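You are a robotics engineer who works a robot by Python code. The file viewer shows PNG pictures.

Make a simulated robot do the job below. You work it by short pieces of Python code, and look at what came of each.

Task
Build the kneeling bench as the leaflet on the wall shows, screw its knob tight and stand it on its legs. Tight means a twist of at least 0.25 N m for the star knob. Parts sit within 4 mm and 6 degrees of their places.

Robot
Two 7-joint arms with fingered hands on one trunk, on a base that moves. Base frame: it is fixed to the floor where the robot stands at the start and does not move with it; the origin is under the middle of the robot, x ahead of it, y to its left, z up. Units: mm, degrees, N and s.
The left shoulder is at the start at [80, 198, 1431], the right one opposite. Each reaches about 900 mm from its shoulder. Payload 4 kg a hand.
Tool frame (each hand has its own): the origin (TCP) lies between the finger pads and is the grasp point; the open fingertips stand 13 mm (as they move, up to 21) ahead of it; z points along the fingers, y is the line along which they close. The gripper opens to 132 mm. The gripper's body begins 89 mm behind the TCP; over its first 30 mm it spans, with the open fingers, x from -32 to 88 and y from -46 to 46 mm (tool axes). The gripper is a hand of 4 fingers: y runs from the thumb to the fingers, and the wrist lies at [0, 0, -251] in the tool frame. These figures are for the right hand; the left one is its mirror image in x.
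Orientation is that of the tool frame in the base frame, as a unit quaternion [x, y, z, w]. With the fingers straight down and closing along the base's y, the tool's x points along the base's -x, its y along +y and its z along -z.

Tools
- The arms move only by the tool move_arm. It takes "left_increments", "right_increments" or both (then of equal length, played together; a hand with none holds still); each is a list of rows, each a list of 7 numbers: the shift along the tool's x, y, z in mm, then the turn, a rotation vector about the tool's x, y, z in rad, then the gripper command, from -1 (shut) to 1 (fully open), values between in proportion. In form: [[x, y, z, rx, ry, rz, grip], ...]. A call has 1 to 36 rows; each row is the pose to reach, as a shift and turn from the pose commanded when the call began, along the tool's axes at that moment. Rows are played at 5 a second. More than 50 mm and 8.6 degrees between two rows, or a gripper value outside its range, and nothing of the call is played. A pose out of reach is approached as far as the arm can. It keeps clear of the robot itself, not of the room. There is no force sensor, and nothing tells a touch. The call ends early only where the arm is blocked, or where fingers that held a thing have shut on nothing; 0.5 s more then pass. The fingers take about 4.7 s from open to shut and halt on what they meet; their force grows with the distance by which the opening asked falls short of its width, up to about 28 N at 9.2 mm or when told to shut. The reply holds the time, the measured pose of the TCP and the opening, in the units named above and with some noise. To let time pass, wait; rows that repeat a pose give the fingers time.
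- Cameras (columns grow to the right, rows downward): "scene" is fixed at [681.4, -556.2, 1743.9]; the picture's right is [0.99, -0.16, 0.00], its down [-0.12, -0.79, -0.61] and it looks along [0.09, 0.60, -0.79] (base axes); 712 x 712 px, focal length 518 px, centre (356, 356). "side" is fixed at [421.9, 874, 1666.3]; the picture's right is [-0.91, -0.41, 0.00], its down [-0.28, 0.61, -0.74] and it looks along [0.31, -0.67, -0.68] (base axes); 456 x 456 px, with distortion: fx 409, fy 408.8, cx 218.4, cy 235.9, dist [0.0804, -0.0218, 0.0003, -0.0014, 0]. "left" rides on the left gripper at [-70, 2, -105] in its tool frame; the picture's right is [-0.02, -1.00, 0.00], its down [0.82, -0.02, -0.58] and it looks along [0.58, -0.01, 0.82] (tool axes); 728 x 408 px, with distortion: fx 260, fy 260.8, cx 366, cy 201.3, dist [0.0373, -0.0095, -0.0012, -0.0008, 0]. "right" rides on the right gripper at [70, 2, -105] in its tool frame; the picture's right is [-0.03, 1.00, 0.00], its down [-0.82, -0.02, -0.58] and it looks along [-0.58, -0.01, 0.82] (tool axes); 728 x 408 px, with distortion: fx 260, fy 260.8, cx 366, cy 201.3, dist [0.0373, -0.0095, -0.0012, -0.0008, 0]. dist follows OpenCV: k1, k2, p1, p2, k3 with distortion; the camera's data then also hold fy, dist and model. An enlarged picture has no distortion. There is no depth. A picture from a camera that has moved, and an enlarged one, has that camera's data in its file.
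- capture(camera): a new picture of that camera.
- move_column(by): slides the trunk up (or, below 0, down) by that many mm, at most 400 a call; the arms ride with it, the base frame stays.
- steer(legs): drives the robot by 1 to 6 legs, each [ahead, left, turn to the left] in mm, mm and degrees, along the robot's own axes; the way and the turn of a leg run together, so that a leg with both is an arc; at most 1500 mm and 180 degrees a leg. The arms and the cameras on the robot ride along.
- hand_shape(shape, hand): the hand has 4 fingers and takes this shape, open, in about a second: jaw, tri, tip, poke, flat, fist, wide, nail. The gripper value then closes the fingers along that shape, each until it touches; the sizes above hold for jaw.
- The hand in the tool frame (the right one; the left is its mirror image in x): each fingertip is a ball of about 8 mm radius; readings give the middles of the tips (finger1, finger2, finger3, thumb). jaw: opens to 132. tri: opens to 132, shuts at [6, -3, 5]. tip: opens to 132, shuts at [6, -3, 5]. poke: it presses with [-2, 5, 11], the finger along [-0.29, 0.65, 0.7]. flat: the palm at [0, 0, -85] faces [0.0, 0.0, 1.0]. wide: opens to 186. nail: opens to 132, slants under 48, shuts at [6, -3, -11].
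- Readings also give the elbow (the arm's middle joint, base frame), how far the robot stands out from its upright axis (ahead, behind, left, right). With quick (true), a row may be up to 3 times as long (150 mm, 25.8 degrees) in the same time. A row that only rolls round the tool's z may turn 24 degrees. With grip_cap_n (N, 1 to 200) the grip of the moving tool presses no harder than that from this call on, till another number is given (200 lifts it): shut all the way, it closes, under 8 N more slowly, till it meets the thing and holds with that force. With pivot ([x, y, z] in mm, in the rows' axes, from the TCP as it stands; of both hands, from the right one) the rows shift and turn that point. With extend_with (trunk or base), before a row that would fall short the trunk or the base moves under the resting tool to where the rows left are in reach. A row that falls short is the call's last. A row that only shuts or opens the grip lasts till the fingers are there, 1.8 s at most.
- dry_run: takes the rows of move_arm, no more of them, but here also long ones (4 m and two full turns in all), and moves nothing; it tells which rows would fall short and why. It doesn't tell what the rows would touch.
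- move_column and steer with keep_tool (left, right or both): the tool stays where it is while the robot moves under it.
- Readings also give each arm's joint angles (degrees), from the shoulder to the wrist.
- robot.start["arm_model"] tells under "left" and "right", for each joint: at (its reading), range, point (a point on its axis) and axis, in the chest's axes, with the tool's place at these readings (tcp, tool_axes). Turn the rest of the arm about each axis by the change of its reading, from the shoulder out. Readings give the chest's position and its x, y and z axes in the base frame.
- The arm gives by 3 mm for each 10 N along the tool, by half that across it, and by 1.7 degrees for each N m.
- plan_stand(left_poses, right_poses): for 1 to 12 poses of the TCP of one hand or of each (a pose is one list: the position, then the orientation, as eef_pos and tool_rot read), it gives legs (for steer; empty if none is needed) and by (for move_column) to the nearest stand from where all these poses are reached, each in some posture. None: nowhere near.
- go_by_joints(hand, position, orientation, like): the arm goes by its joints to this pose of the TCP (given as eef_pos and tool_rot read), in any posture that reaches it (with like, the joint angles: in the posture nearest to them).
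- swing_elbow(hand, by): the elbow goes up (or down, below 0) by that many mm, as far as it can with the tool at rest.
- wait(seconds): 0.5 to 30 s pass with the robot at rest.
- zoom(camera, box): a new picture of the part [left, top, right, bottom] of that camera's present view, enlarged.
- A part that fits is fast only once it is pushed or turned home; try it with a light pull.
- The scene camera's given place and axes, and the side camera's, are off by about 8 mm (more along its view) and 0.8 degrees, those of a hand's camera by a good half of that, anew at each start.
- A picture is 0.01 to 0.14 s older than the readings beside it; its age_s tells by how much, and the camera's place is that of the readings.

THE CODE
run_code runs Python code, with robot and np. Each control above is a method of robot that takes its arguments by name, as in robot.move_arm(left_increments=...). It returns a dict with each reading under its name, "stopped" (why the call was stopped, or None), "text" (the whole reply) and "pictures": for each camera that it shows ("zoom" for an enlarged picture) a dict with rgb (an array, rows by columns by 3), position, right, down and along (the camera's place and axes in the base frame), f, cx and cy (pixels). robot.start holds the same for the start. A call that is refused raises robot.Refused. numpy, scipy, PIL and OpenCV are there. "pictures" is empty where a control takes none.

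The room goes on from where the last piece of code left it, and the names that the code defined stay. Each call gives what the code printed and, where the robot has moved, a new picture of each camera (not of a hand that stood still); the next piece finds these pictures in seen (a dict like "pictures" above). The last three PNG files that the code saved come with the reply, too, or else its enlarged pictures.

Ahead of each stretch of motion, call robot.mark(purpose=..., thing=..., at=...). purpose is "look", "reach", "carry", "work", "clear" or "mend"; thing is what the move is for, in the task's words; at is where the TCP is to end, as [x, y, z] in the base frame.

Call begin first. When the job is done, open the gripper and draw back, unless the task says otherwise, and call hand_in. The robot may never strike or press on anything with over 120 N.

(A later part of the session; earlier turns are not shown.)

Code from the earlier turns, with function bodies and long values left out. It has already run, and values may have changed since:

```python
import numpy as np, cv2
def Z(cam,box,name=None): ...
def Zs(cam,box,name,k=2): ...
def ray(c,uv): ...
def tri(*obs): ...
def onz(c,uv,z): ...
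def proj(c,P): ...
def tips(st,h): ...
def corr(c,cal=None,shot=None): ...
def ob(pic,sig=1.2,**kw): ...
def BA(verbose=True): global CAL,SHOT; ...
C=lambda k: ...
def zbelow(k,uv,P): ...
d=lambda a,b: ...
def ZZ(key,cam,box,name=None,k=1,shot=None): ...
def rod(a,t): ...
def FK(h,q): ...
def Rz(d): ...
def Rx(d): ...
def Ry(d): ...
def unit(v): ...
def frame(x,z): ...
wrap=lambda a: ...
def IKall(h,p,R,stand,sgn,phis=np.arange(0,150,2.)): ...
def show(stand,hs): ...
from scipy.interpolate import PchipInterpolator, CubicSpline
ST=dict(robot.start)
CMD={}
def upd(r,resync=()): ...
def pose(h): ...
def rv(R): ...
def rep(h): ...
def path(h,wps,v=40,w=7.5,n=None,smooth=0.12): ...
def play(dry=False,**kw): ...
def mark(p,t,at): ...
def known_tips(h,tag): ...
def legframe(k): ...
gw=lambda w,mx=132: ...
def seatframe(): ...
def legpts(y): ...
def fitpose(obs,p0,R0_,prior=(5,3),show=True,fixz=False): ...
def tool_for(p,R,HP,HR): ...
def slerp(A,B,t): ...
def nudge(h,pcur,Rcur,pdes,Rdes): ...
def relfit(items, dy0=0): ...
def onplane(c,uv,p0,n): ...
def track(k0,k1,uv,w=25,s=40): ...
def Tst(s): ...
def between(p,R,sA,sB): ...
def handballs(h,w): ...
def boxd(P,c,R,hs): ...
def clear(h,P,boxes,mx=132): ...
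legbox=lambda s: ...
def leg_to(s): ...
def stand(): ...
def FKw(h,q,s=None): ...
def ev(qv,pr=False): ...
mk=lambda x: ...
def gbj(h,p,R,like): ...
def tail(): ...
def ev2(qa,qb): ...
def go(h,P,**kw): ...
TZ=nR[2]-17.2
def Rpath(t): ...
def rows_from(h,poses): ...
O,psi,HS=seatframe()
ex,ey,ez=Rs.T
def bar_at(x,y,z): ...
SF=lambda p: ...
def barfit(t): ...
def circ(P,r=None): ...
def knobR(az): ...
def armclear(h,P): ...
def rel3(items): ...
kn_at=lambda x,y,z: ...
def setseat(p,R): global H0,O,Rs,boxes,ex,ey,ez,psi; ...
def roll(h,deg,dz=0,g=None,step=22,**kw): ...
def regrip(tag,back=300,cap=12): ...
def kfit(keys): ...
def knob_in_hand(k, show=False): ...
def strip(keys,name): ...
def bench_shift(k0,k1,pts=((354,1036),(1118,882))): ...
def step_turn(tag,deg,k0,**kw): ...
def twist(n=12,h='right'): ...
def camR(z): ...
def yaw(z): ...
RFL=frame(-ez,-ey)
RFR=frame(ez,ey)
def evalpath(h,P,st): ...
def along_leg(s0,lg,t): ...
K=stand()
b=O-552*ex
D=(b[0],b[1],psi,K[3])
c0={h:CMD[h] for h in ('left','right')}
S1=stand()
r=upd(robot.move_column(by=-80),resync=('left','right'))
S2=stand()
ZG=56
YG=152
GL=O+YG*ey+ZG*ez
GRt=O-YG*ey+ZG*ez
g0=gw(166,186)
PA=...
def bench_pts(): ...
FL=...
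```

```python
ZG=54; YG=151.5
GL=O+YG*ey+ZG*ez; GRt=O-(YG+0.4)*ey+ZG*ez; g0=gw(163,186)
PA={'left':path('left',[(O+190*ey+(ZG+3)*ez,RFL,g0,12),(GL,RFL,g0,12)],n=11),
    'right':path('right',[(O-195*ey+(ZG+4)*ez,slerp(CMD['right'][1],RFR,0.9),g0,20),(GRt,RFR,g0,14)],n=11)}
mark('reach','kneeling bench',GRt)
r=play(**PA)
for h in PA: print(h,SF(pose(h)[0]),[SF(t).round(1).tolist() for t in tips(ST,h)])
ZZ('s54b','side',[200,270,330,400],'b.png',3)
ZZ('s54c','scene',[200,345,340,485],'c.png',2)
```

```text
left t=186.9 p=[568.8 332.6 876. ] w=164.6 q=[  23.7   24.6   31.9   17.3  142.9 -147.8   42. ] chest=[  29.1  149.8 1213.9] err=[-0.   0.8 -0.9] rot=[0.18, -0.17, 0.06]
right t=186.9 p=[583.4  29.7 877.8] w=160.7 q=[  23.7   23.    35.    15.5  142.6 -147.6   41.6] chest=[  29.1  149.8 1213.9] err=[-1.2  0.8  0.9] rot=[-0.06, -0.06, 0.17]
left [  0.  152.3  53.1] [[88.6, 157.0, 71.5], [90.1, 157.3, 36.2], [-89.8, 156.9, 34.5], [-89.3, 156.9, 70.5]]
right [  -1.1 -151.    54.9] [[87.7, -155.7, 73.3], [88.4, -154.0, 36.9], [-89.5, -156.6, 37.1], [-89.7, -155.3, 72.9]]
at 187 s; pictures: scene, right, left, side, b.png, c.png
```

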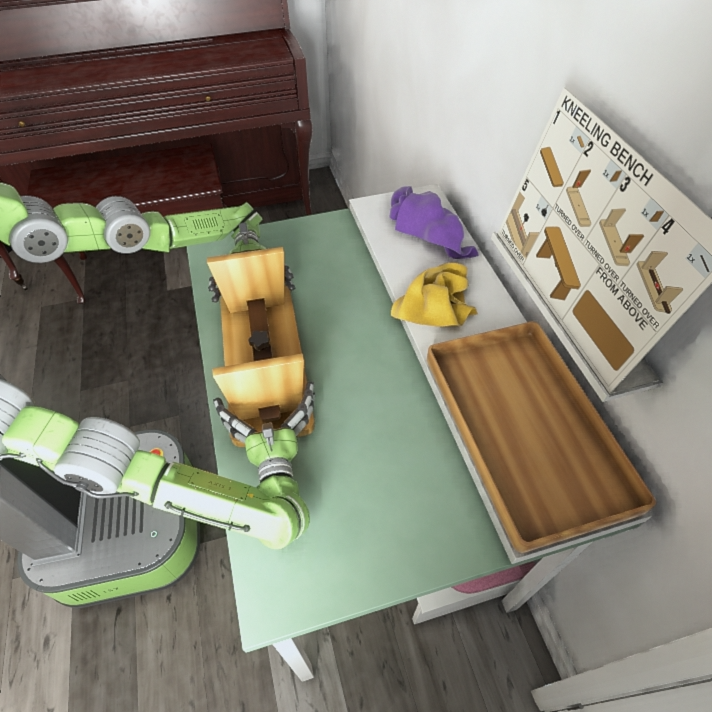

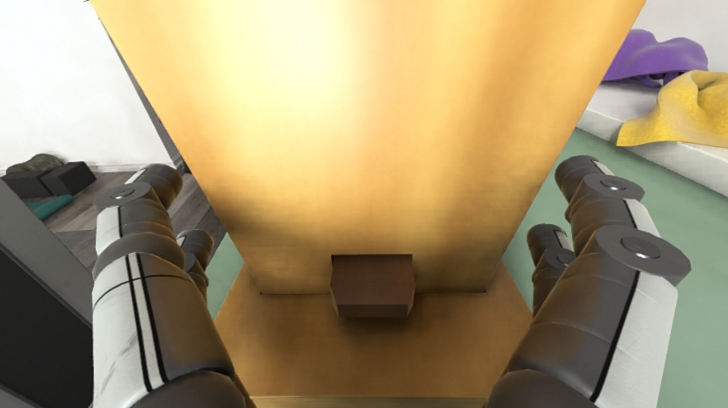

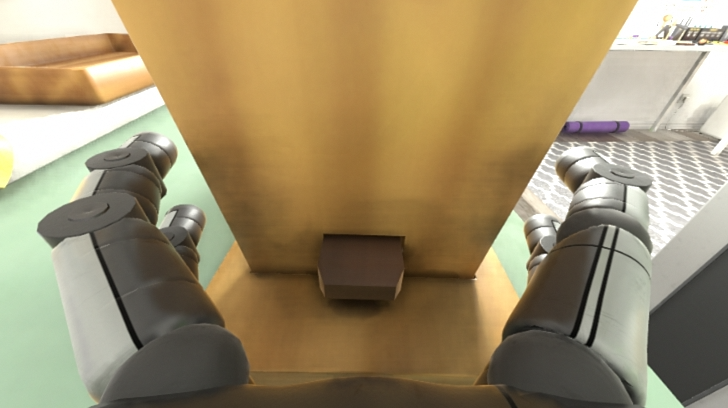

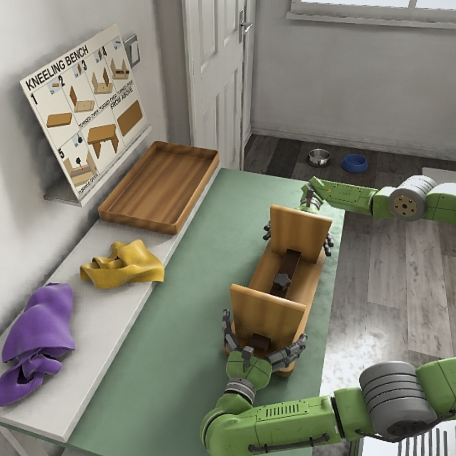

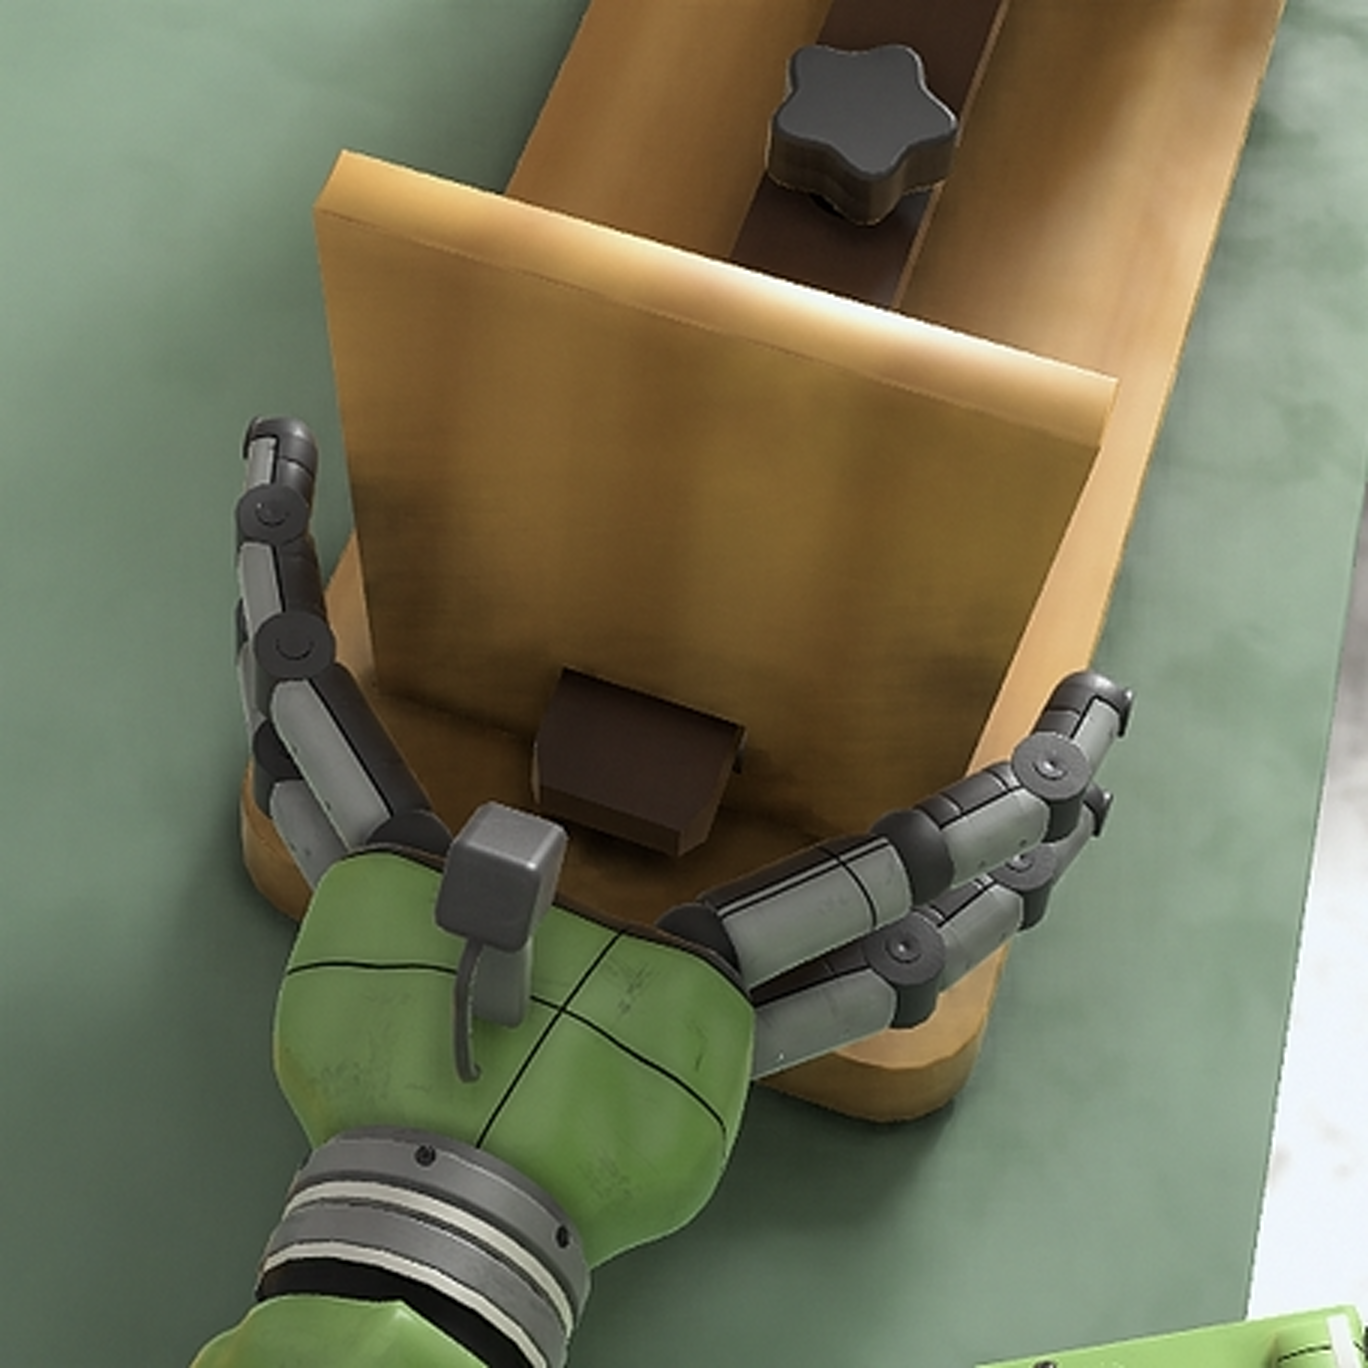

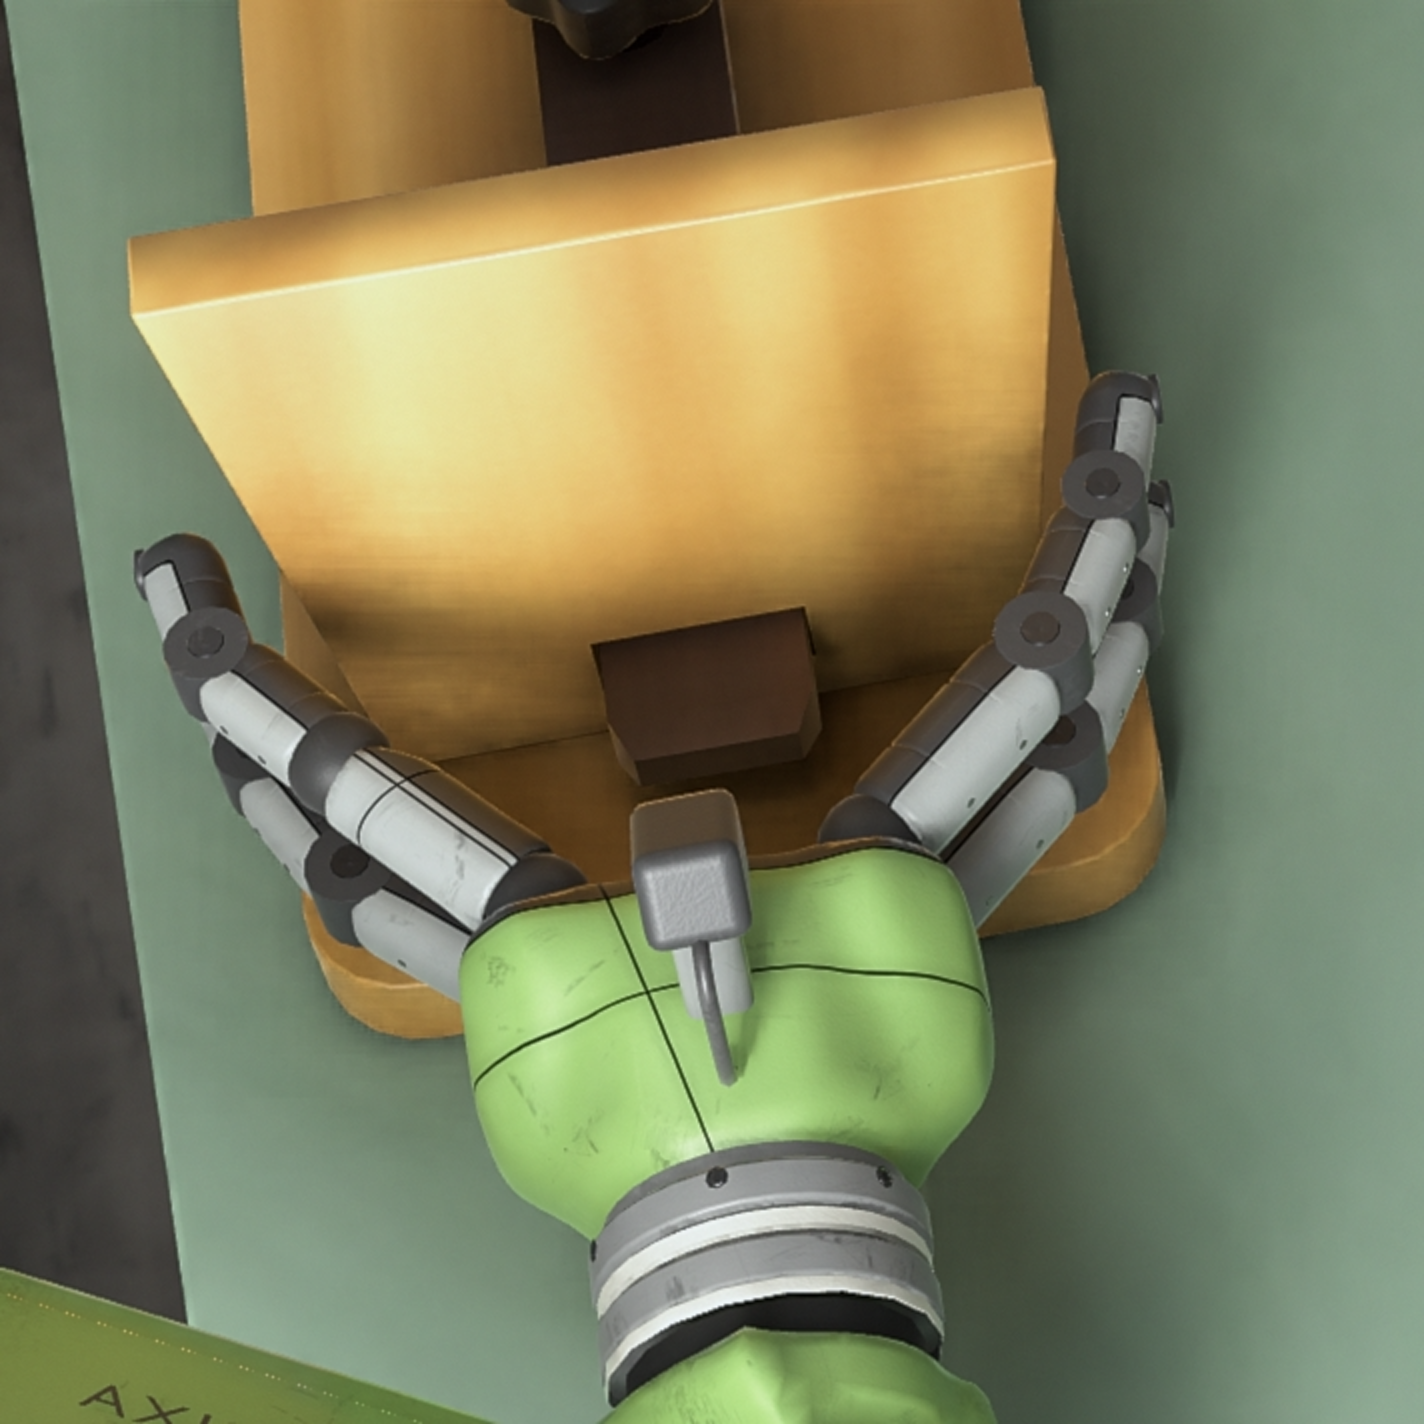

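```python
gc=gw(110,186)
r=play(left=[CMD['left']+(gc,)]*2,right=[CMD['right']+(gc,)]*2,grip_cap_n=200)
for h in PA: print(h,SF(pose(h)[0]),[SF(t).round(1).tolist() for t in tips(ST,h)])
ZZ('s55b','side',[200,270,330,400],'b.png',3)
ZZ('s55c','scene',[200,345,340,485],'c.png',2)
ZZ('s55l','left',[150,0,580,408],None,2,'s55l'); ZZ('s55r','right',[150,0,580,408],None,2,'s55r');
```

```text
left t=188.4 p=[569.6 332.9 876. ] w=130.1 q=[  23.8   24.6   31.8   17.2  143.1 -147.9   42. ] chest=[  30.9  149.2 1214.1] err=[ 0.8  1.1 -0.9] rot=[0.06, -0.17, 0.4]
right t=188.4 p=[584.7  28.3 878. ] w=131.1 q=[  23.8   22.9   35.    15.5  142.6 -147.3   41.5] chest=[  30.9  149.2 1214.1] err=[ 0.1 -0.6  1.1] rot=[-0.0, 0.0, -0.23]
left [  0.8 152.5  53.1] [[78.7, 150.3, 70.7], [75.0, 149.3, 35.5], [-73.0, 147.0, 35.5], [-76.8, 150.2, 71.8]]
right [   0.1 -152.5   55.1] [[78.9, -150.5, 72.7], [75.2, -148.6, 37.3], [-74.2, -148.3, 37.0], [-78.1, -151.2, 73.4]]
at 188 s; pictures: scene, right, left, side, b.png, c.png
```

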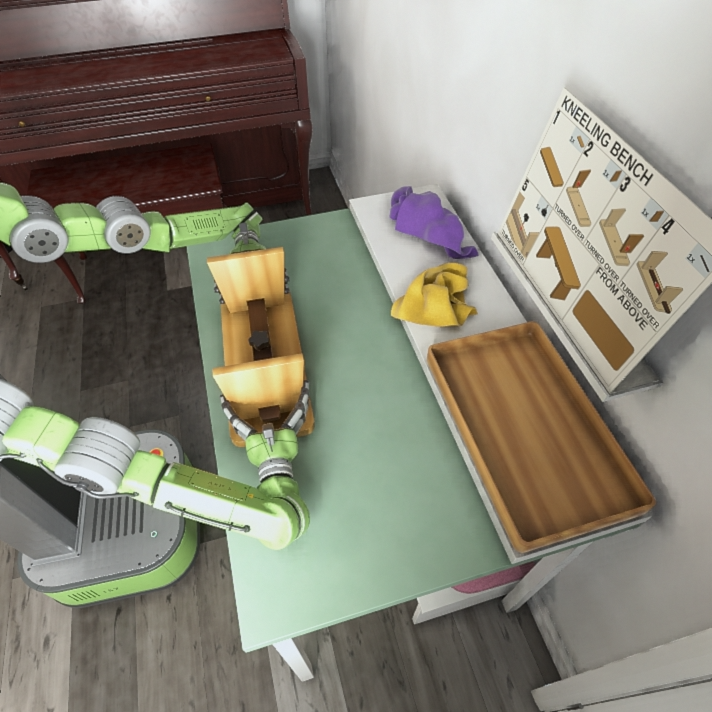

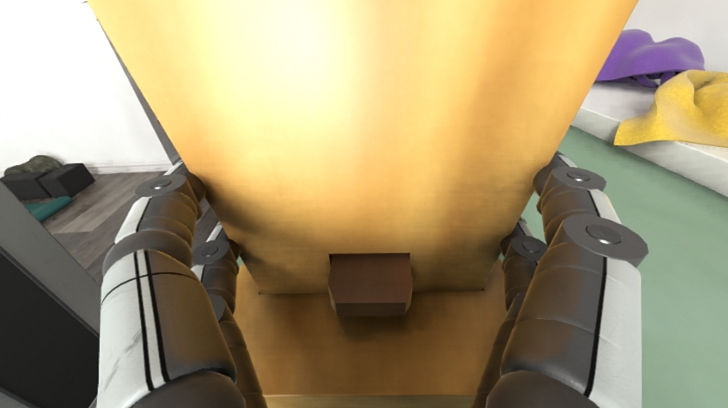

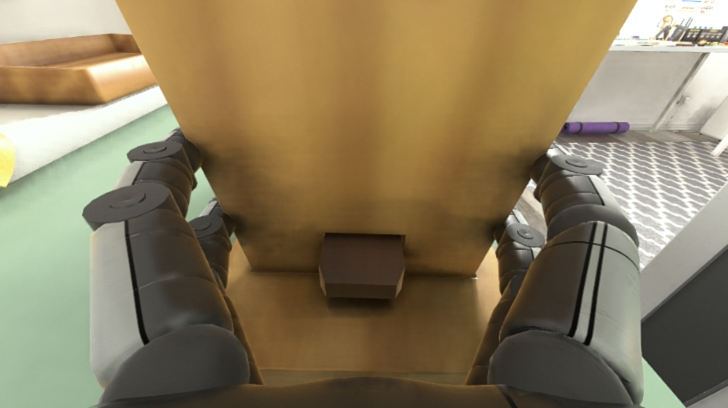

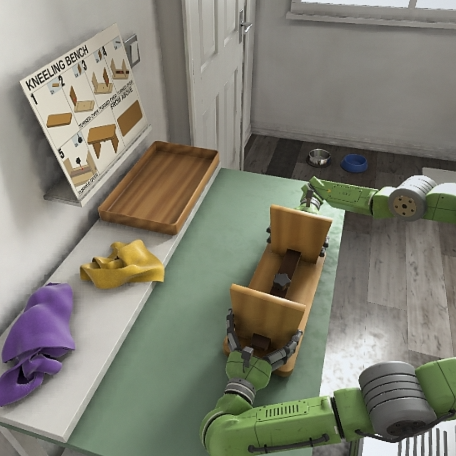

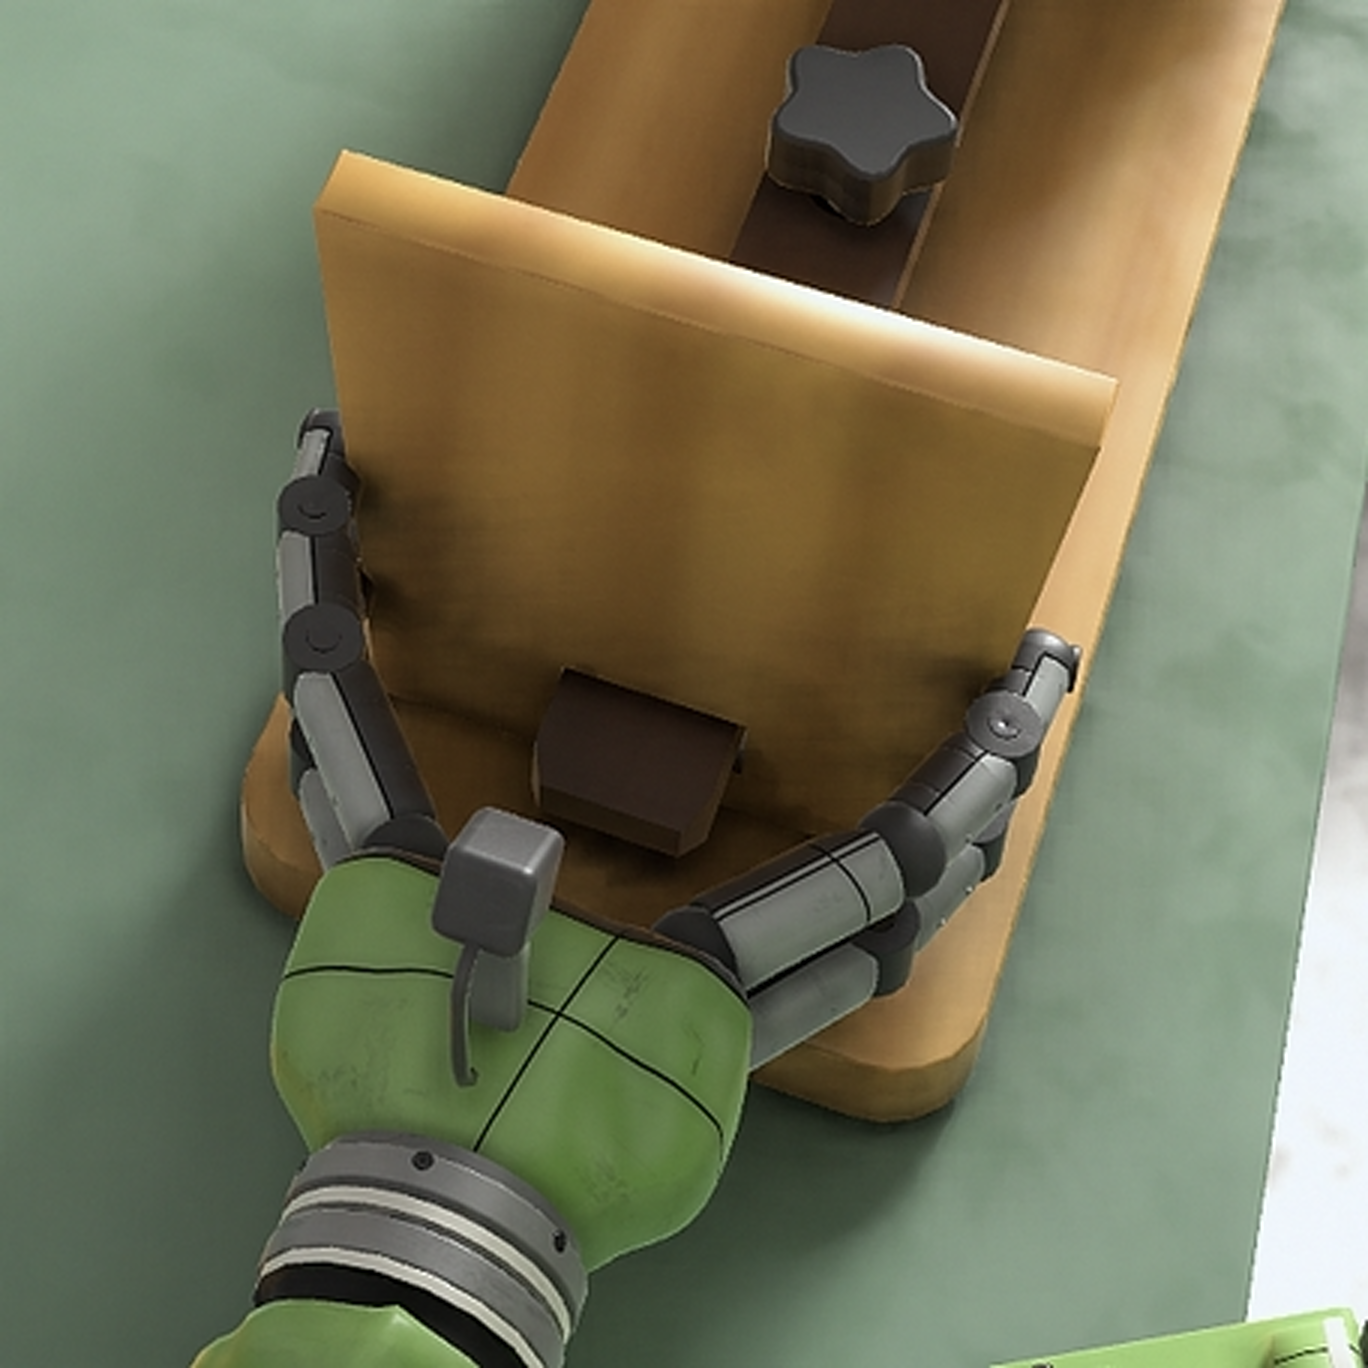

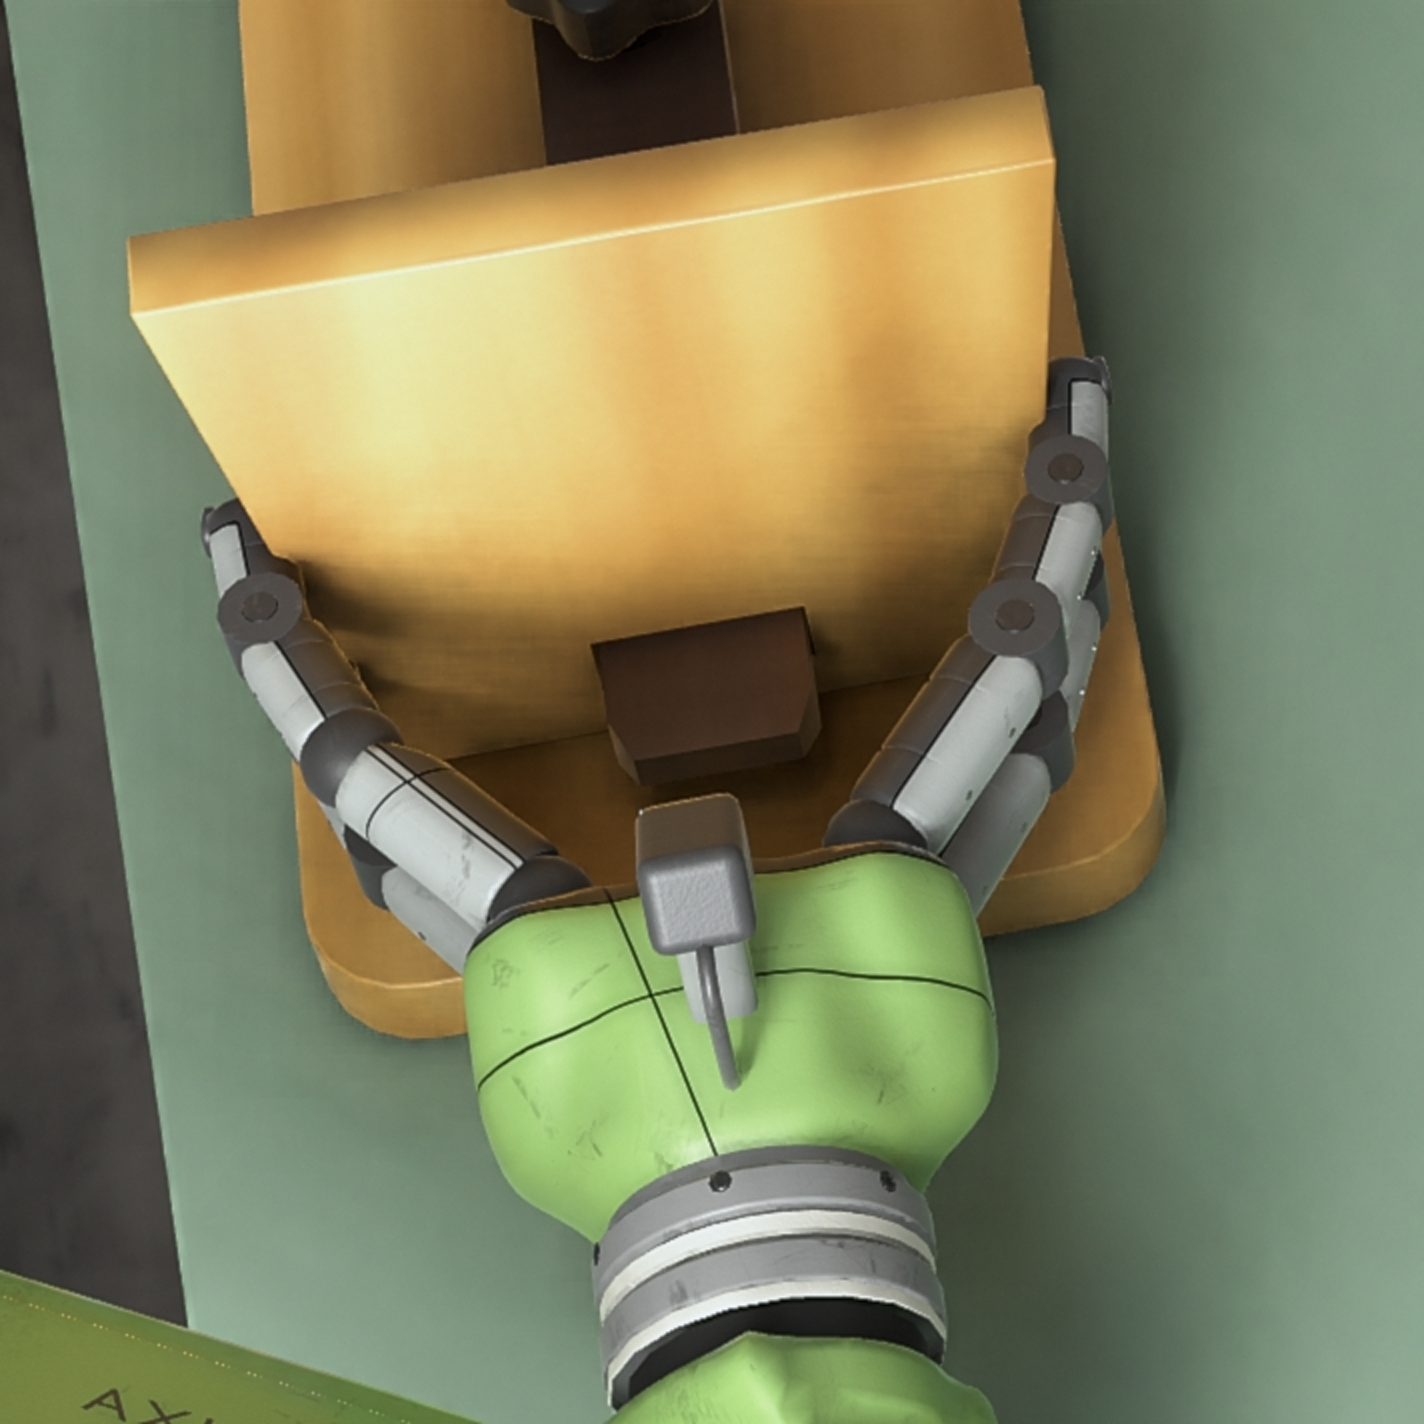

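```python
ZE=TZ+160.7-ZG   # roll axis height when the bench stands
mark('carry','kneeling bench',[GRt[0],GRt[1],ZE])
def both(seq,pre=0.8):
    return {h:[(G-s*pre*ey+dx*ex+[0,0,dz],rod(ey,np.radians(-a))@RF,gc) for a,dz,dx in seq] for h,G,RF,s in (('left',GL,RFL,1),('right',GRt,RFR,-1))}
r=play(**both([(0,z,0) for z in (2,6,12,20,27,30)]))
for h in PA: print(h,SF(pose(h)[0]),ST[h+'_fingertips'])
ZZ('s56b','side',[200,270,330,400],'b.png',3)
ZZ('s56c','scene',[200,345,340,485],'c.png',2)
ZZ('s56l','left',[150,0,580,408],None,2,'s56l'); ZZ('s56r','right',[150,0,580,408],None,2,'s56r');
```

```text
left t=190.0 p=[567.6 332.9 902.3] w=129.7 q=[  23.8   19.1   40.7   18.7  146.  -149.2   48.4] chest=[  32.5  149.2 1214.5] err=[-1.2  1.9 -4.6] rot=[0.05, 0.17, 0.52]
right t=190.0 p=[583.5  29.3 902.7] w=129.9 q=[  23.9   18.2   43.2   16.3  145.6 -148.9   47.6] chest=[  32.5  149.2 1214.5] err=[-1.  -0.4 -4.2] rot=[0.05, 0.29, -0.05]
left [ -1.2 152.6  79.4] [[-17.3, 77.9, 2.7], [17.8, 74.1, 3.8], [17.4, -73.9, 5.0], [-18.9, -77.6, 1.7]]
right [  -1.  -151.4   79.8] [[17.6, 78.8, 2.3], [-17.8, 75.1, 4.2], [-18.1, -74.3, 3.9], [18.3, -78.2, 1.0]]
at 190 s; pictures: scene, right, left, side, b.png, c.png
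```

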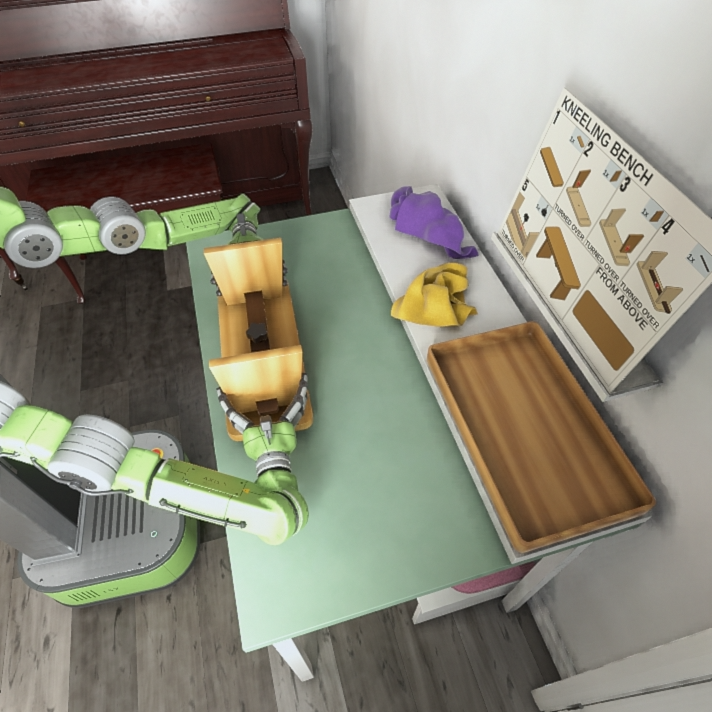

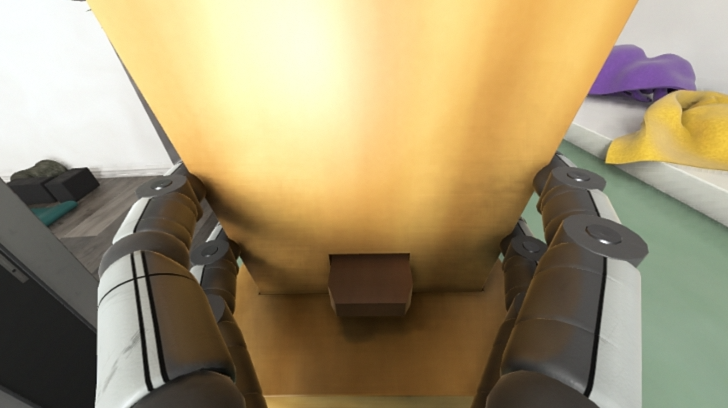

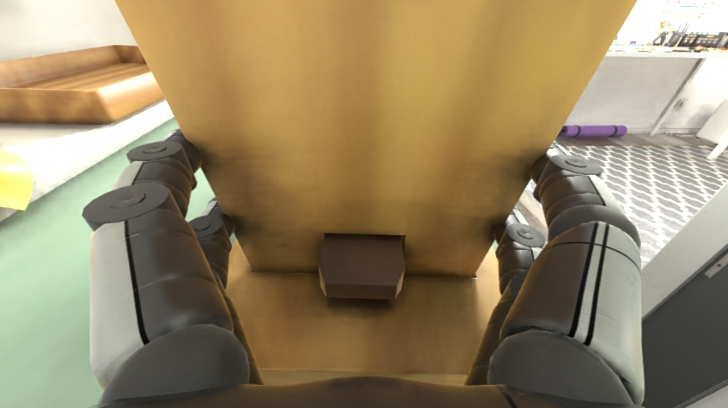

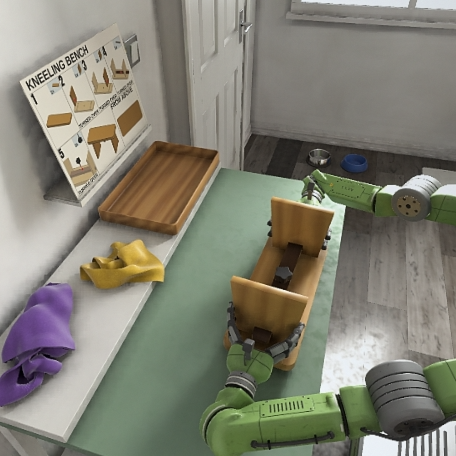

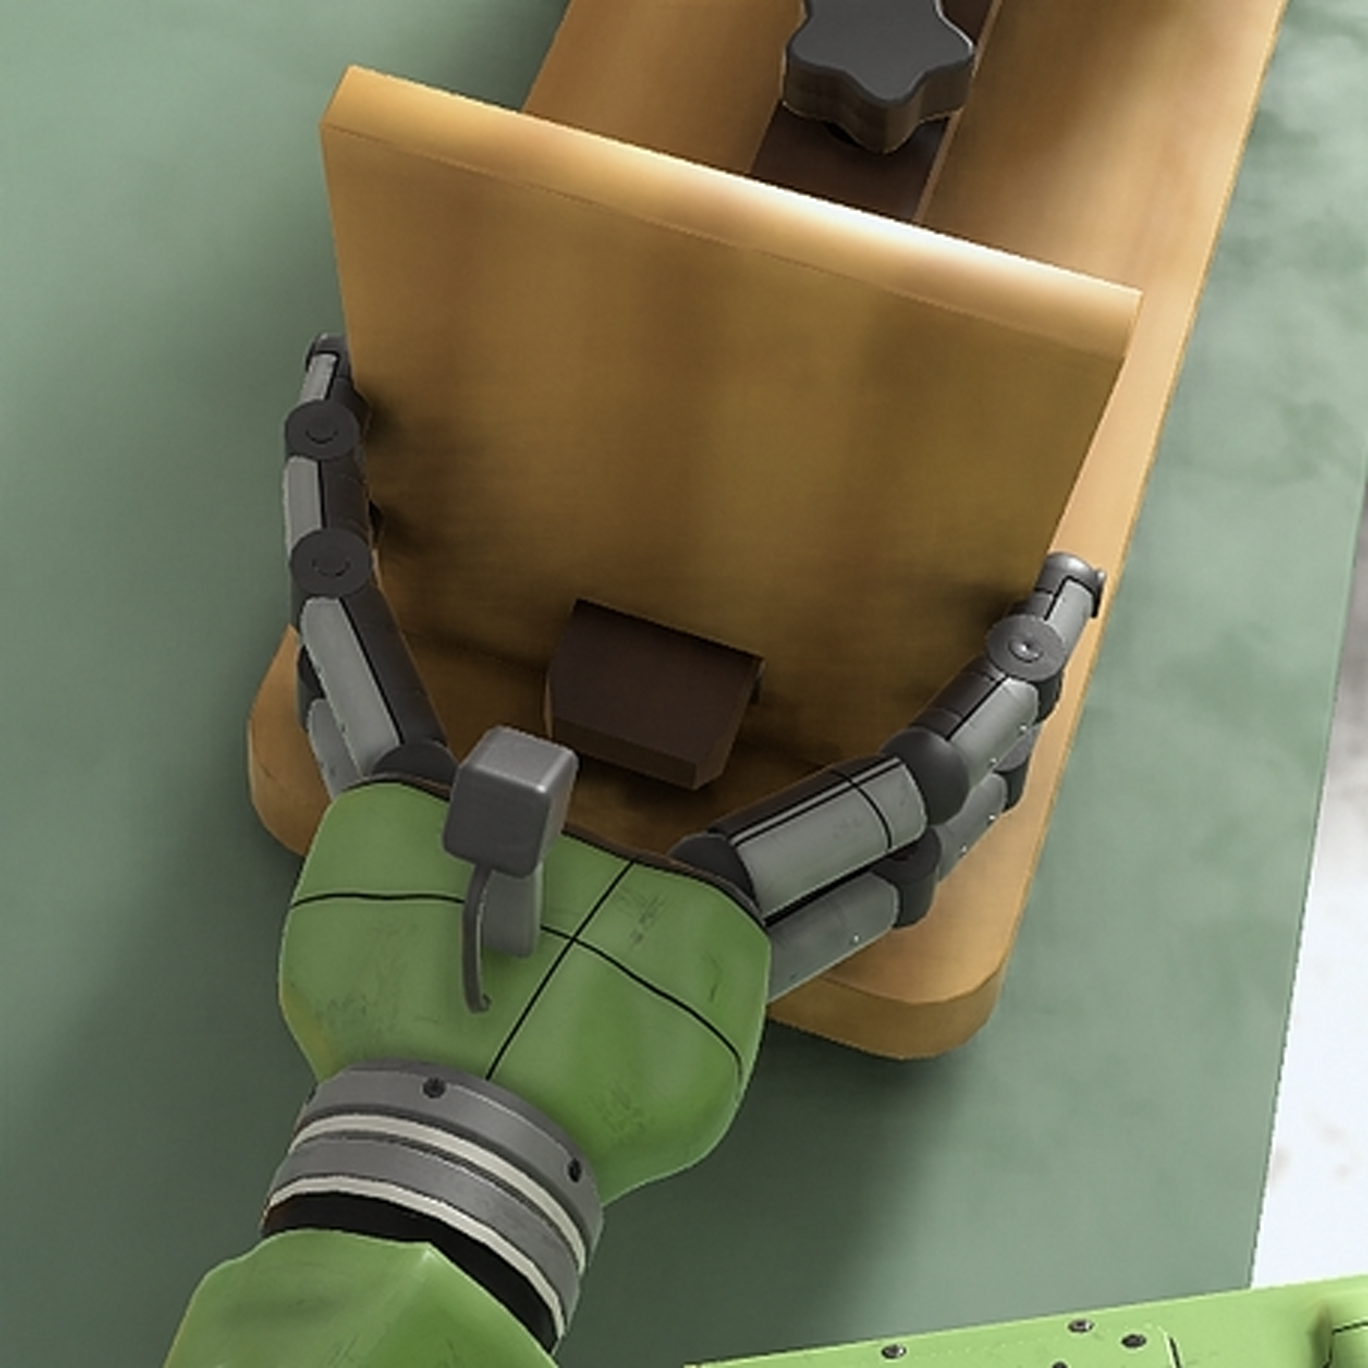

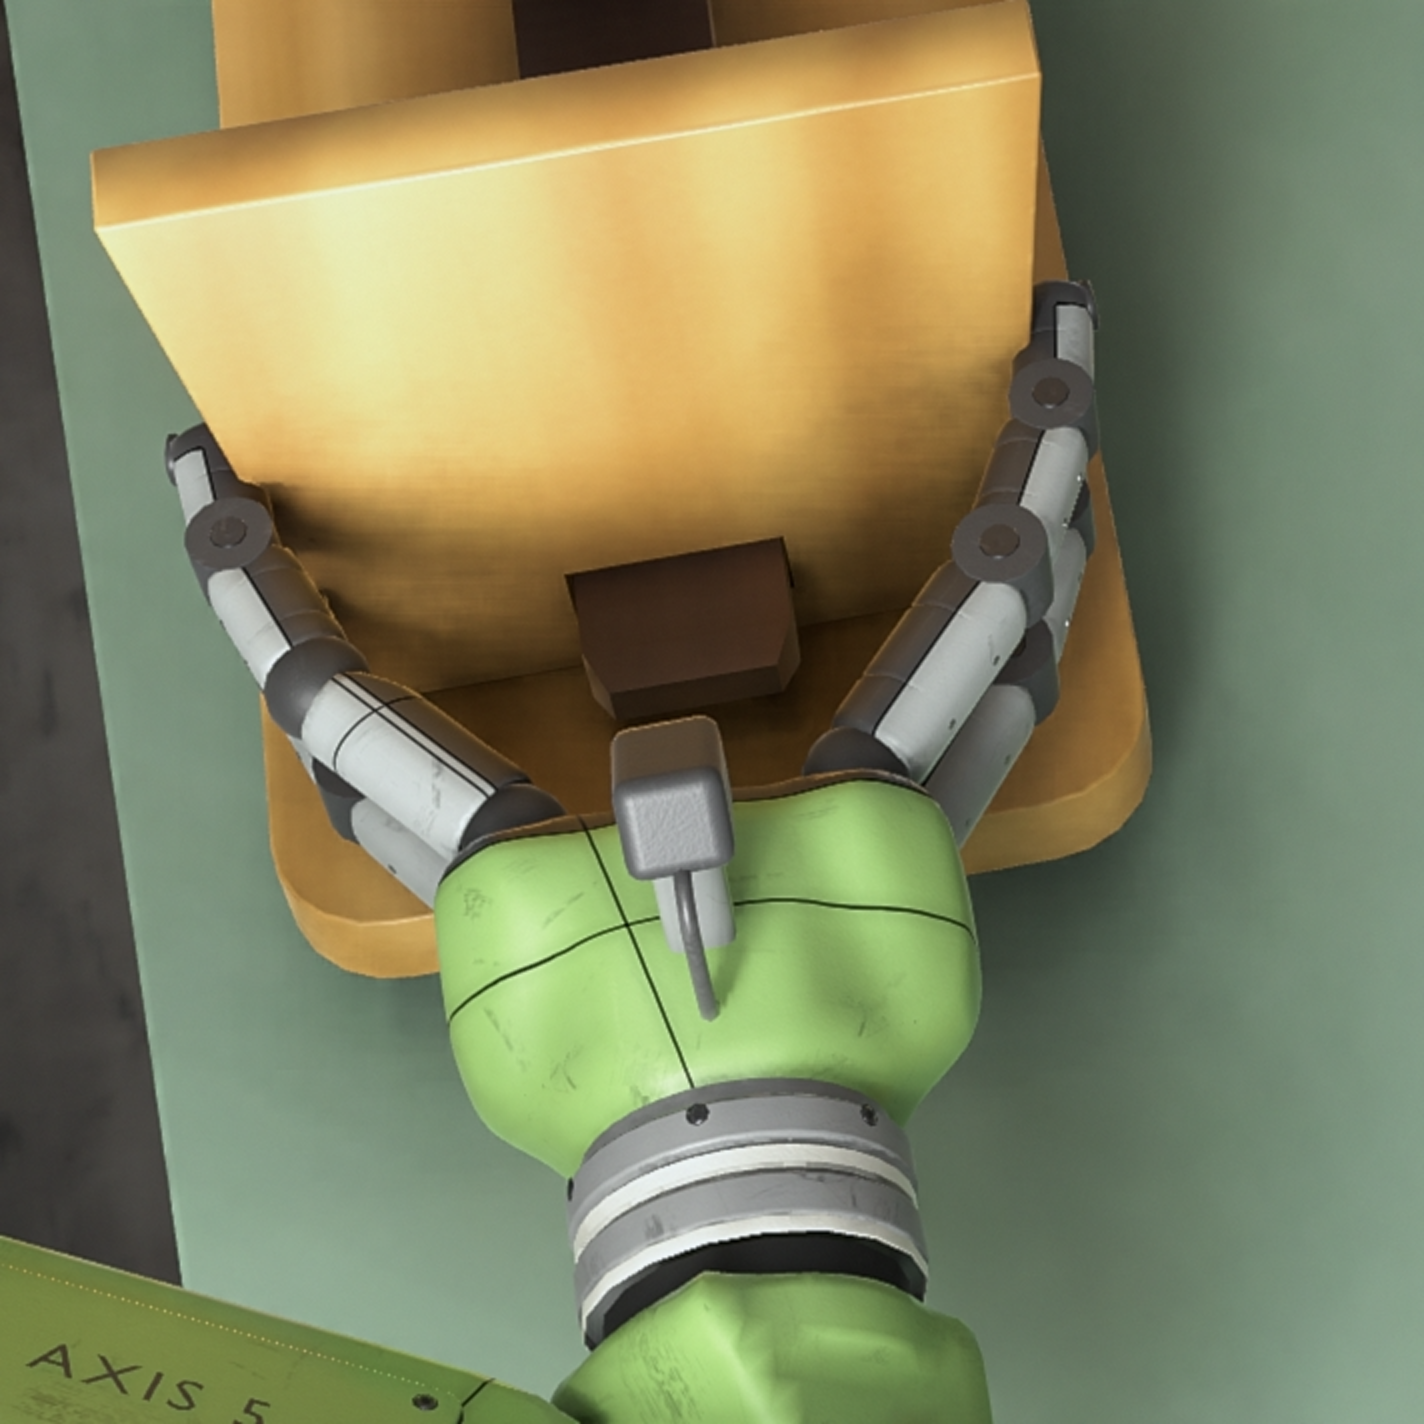

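```python
N=31; k=np.arange(N)+.5; vel=np.minimum(1,np.minimum(k,N-k)/5.); A=np.cumsum(vel)/vel.sum()*180
zf=PchipInterpolator([0,4,9,16,24,28,31],[30,55,78,86,88,72,52])
seq=[(A[i],float(zf(i+1)),12*A[i]/180) for i in range(N)]
print([int(GL[2]+dz-4.5-TZ+(bench_pts()@Ry(-a).T)[:,2].min()) for a,dz,dx in seq], np.diff(A).max())
PB=both(seq)
r=play(dry=True,**PB)
assert 'every row is in reach' in r['text']
r=play(**PB)
for h in PA: print(h,SF(pose(h)[0]),ST[h+'_fingertips'])
ZZ('s57b','side',[190,190,400,400],'b.png',3)
ZZ('s57c','scene',[130,215,400,485],'c.png',2)
ZZ('s57l','left',[150,0,580,408],None,2,'s57l'); ZZ('s57r','right',[150,0,580,408],None,2,'s57r');
```

```text
[31, 34, 36, 35, 34, 33, 33, 34, 35, 37, 40, 45, 51, 58, 67, 69, 57, 48, 39, 33, 28, 25, 24, 25, 26, 27, 27, 28, 26, 22, 16] 6.923076923076934
31 rows: every row is in reach
left fingertips at the last pose, as now bent (base frame): [[503.0, 327.0, 911.0], [507.0, 325.0, 947.0], [655.0, 333.0, 947.0], [659.0, 335.0, 911.0]]
right fingertips at the last pose, as now bent (base frame): [[516.0, 30.0, 912.0], [520.0, 32.0, 948.0], [669.0, 39.0, 948.0], [673.0, 38.0, 912.0]]
left t=196.7 p=[580.5 333.4 925.9] w=129.5 q=[  23.2   27.    16.7   45.4  151.5 -150.1 -119.3] chest=[  32.9  149.3 1214.5] err=[-0.3  1.7 -3. ] rot=[0.06, 0.06, -0.05]
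right t=196.7 p=[595.3  29.1 925.8] w=129.3 q=[  23.4   24.5   19.7   45.9  150.2 -148.4 -119.7] chest=[  32.9  149.3 1214.5] err=[-1.2 -1.2 -3.1] rot=[-0.35, 0.11, -0.11]
left [ 11.8 152.4 103. ] [[-17.8, 78.5, 2.1], [18.5, 74.6, 3.8], [17.8, -73.4, 3.7], [-17.8, -77.3, 1.9]]
right [  10.7 -152.2  102.9] [[17.6, 78.8, 2.3], [-17.8, 75.1, 4.2], [-19.0, -73.8, 5.2], [18.3, -78.2, 1.0]]
at 197 s; pictures: scene, right, left, side, b.png, c.png
```

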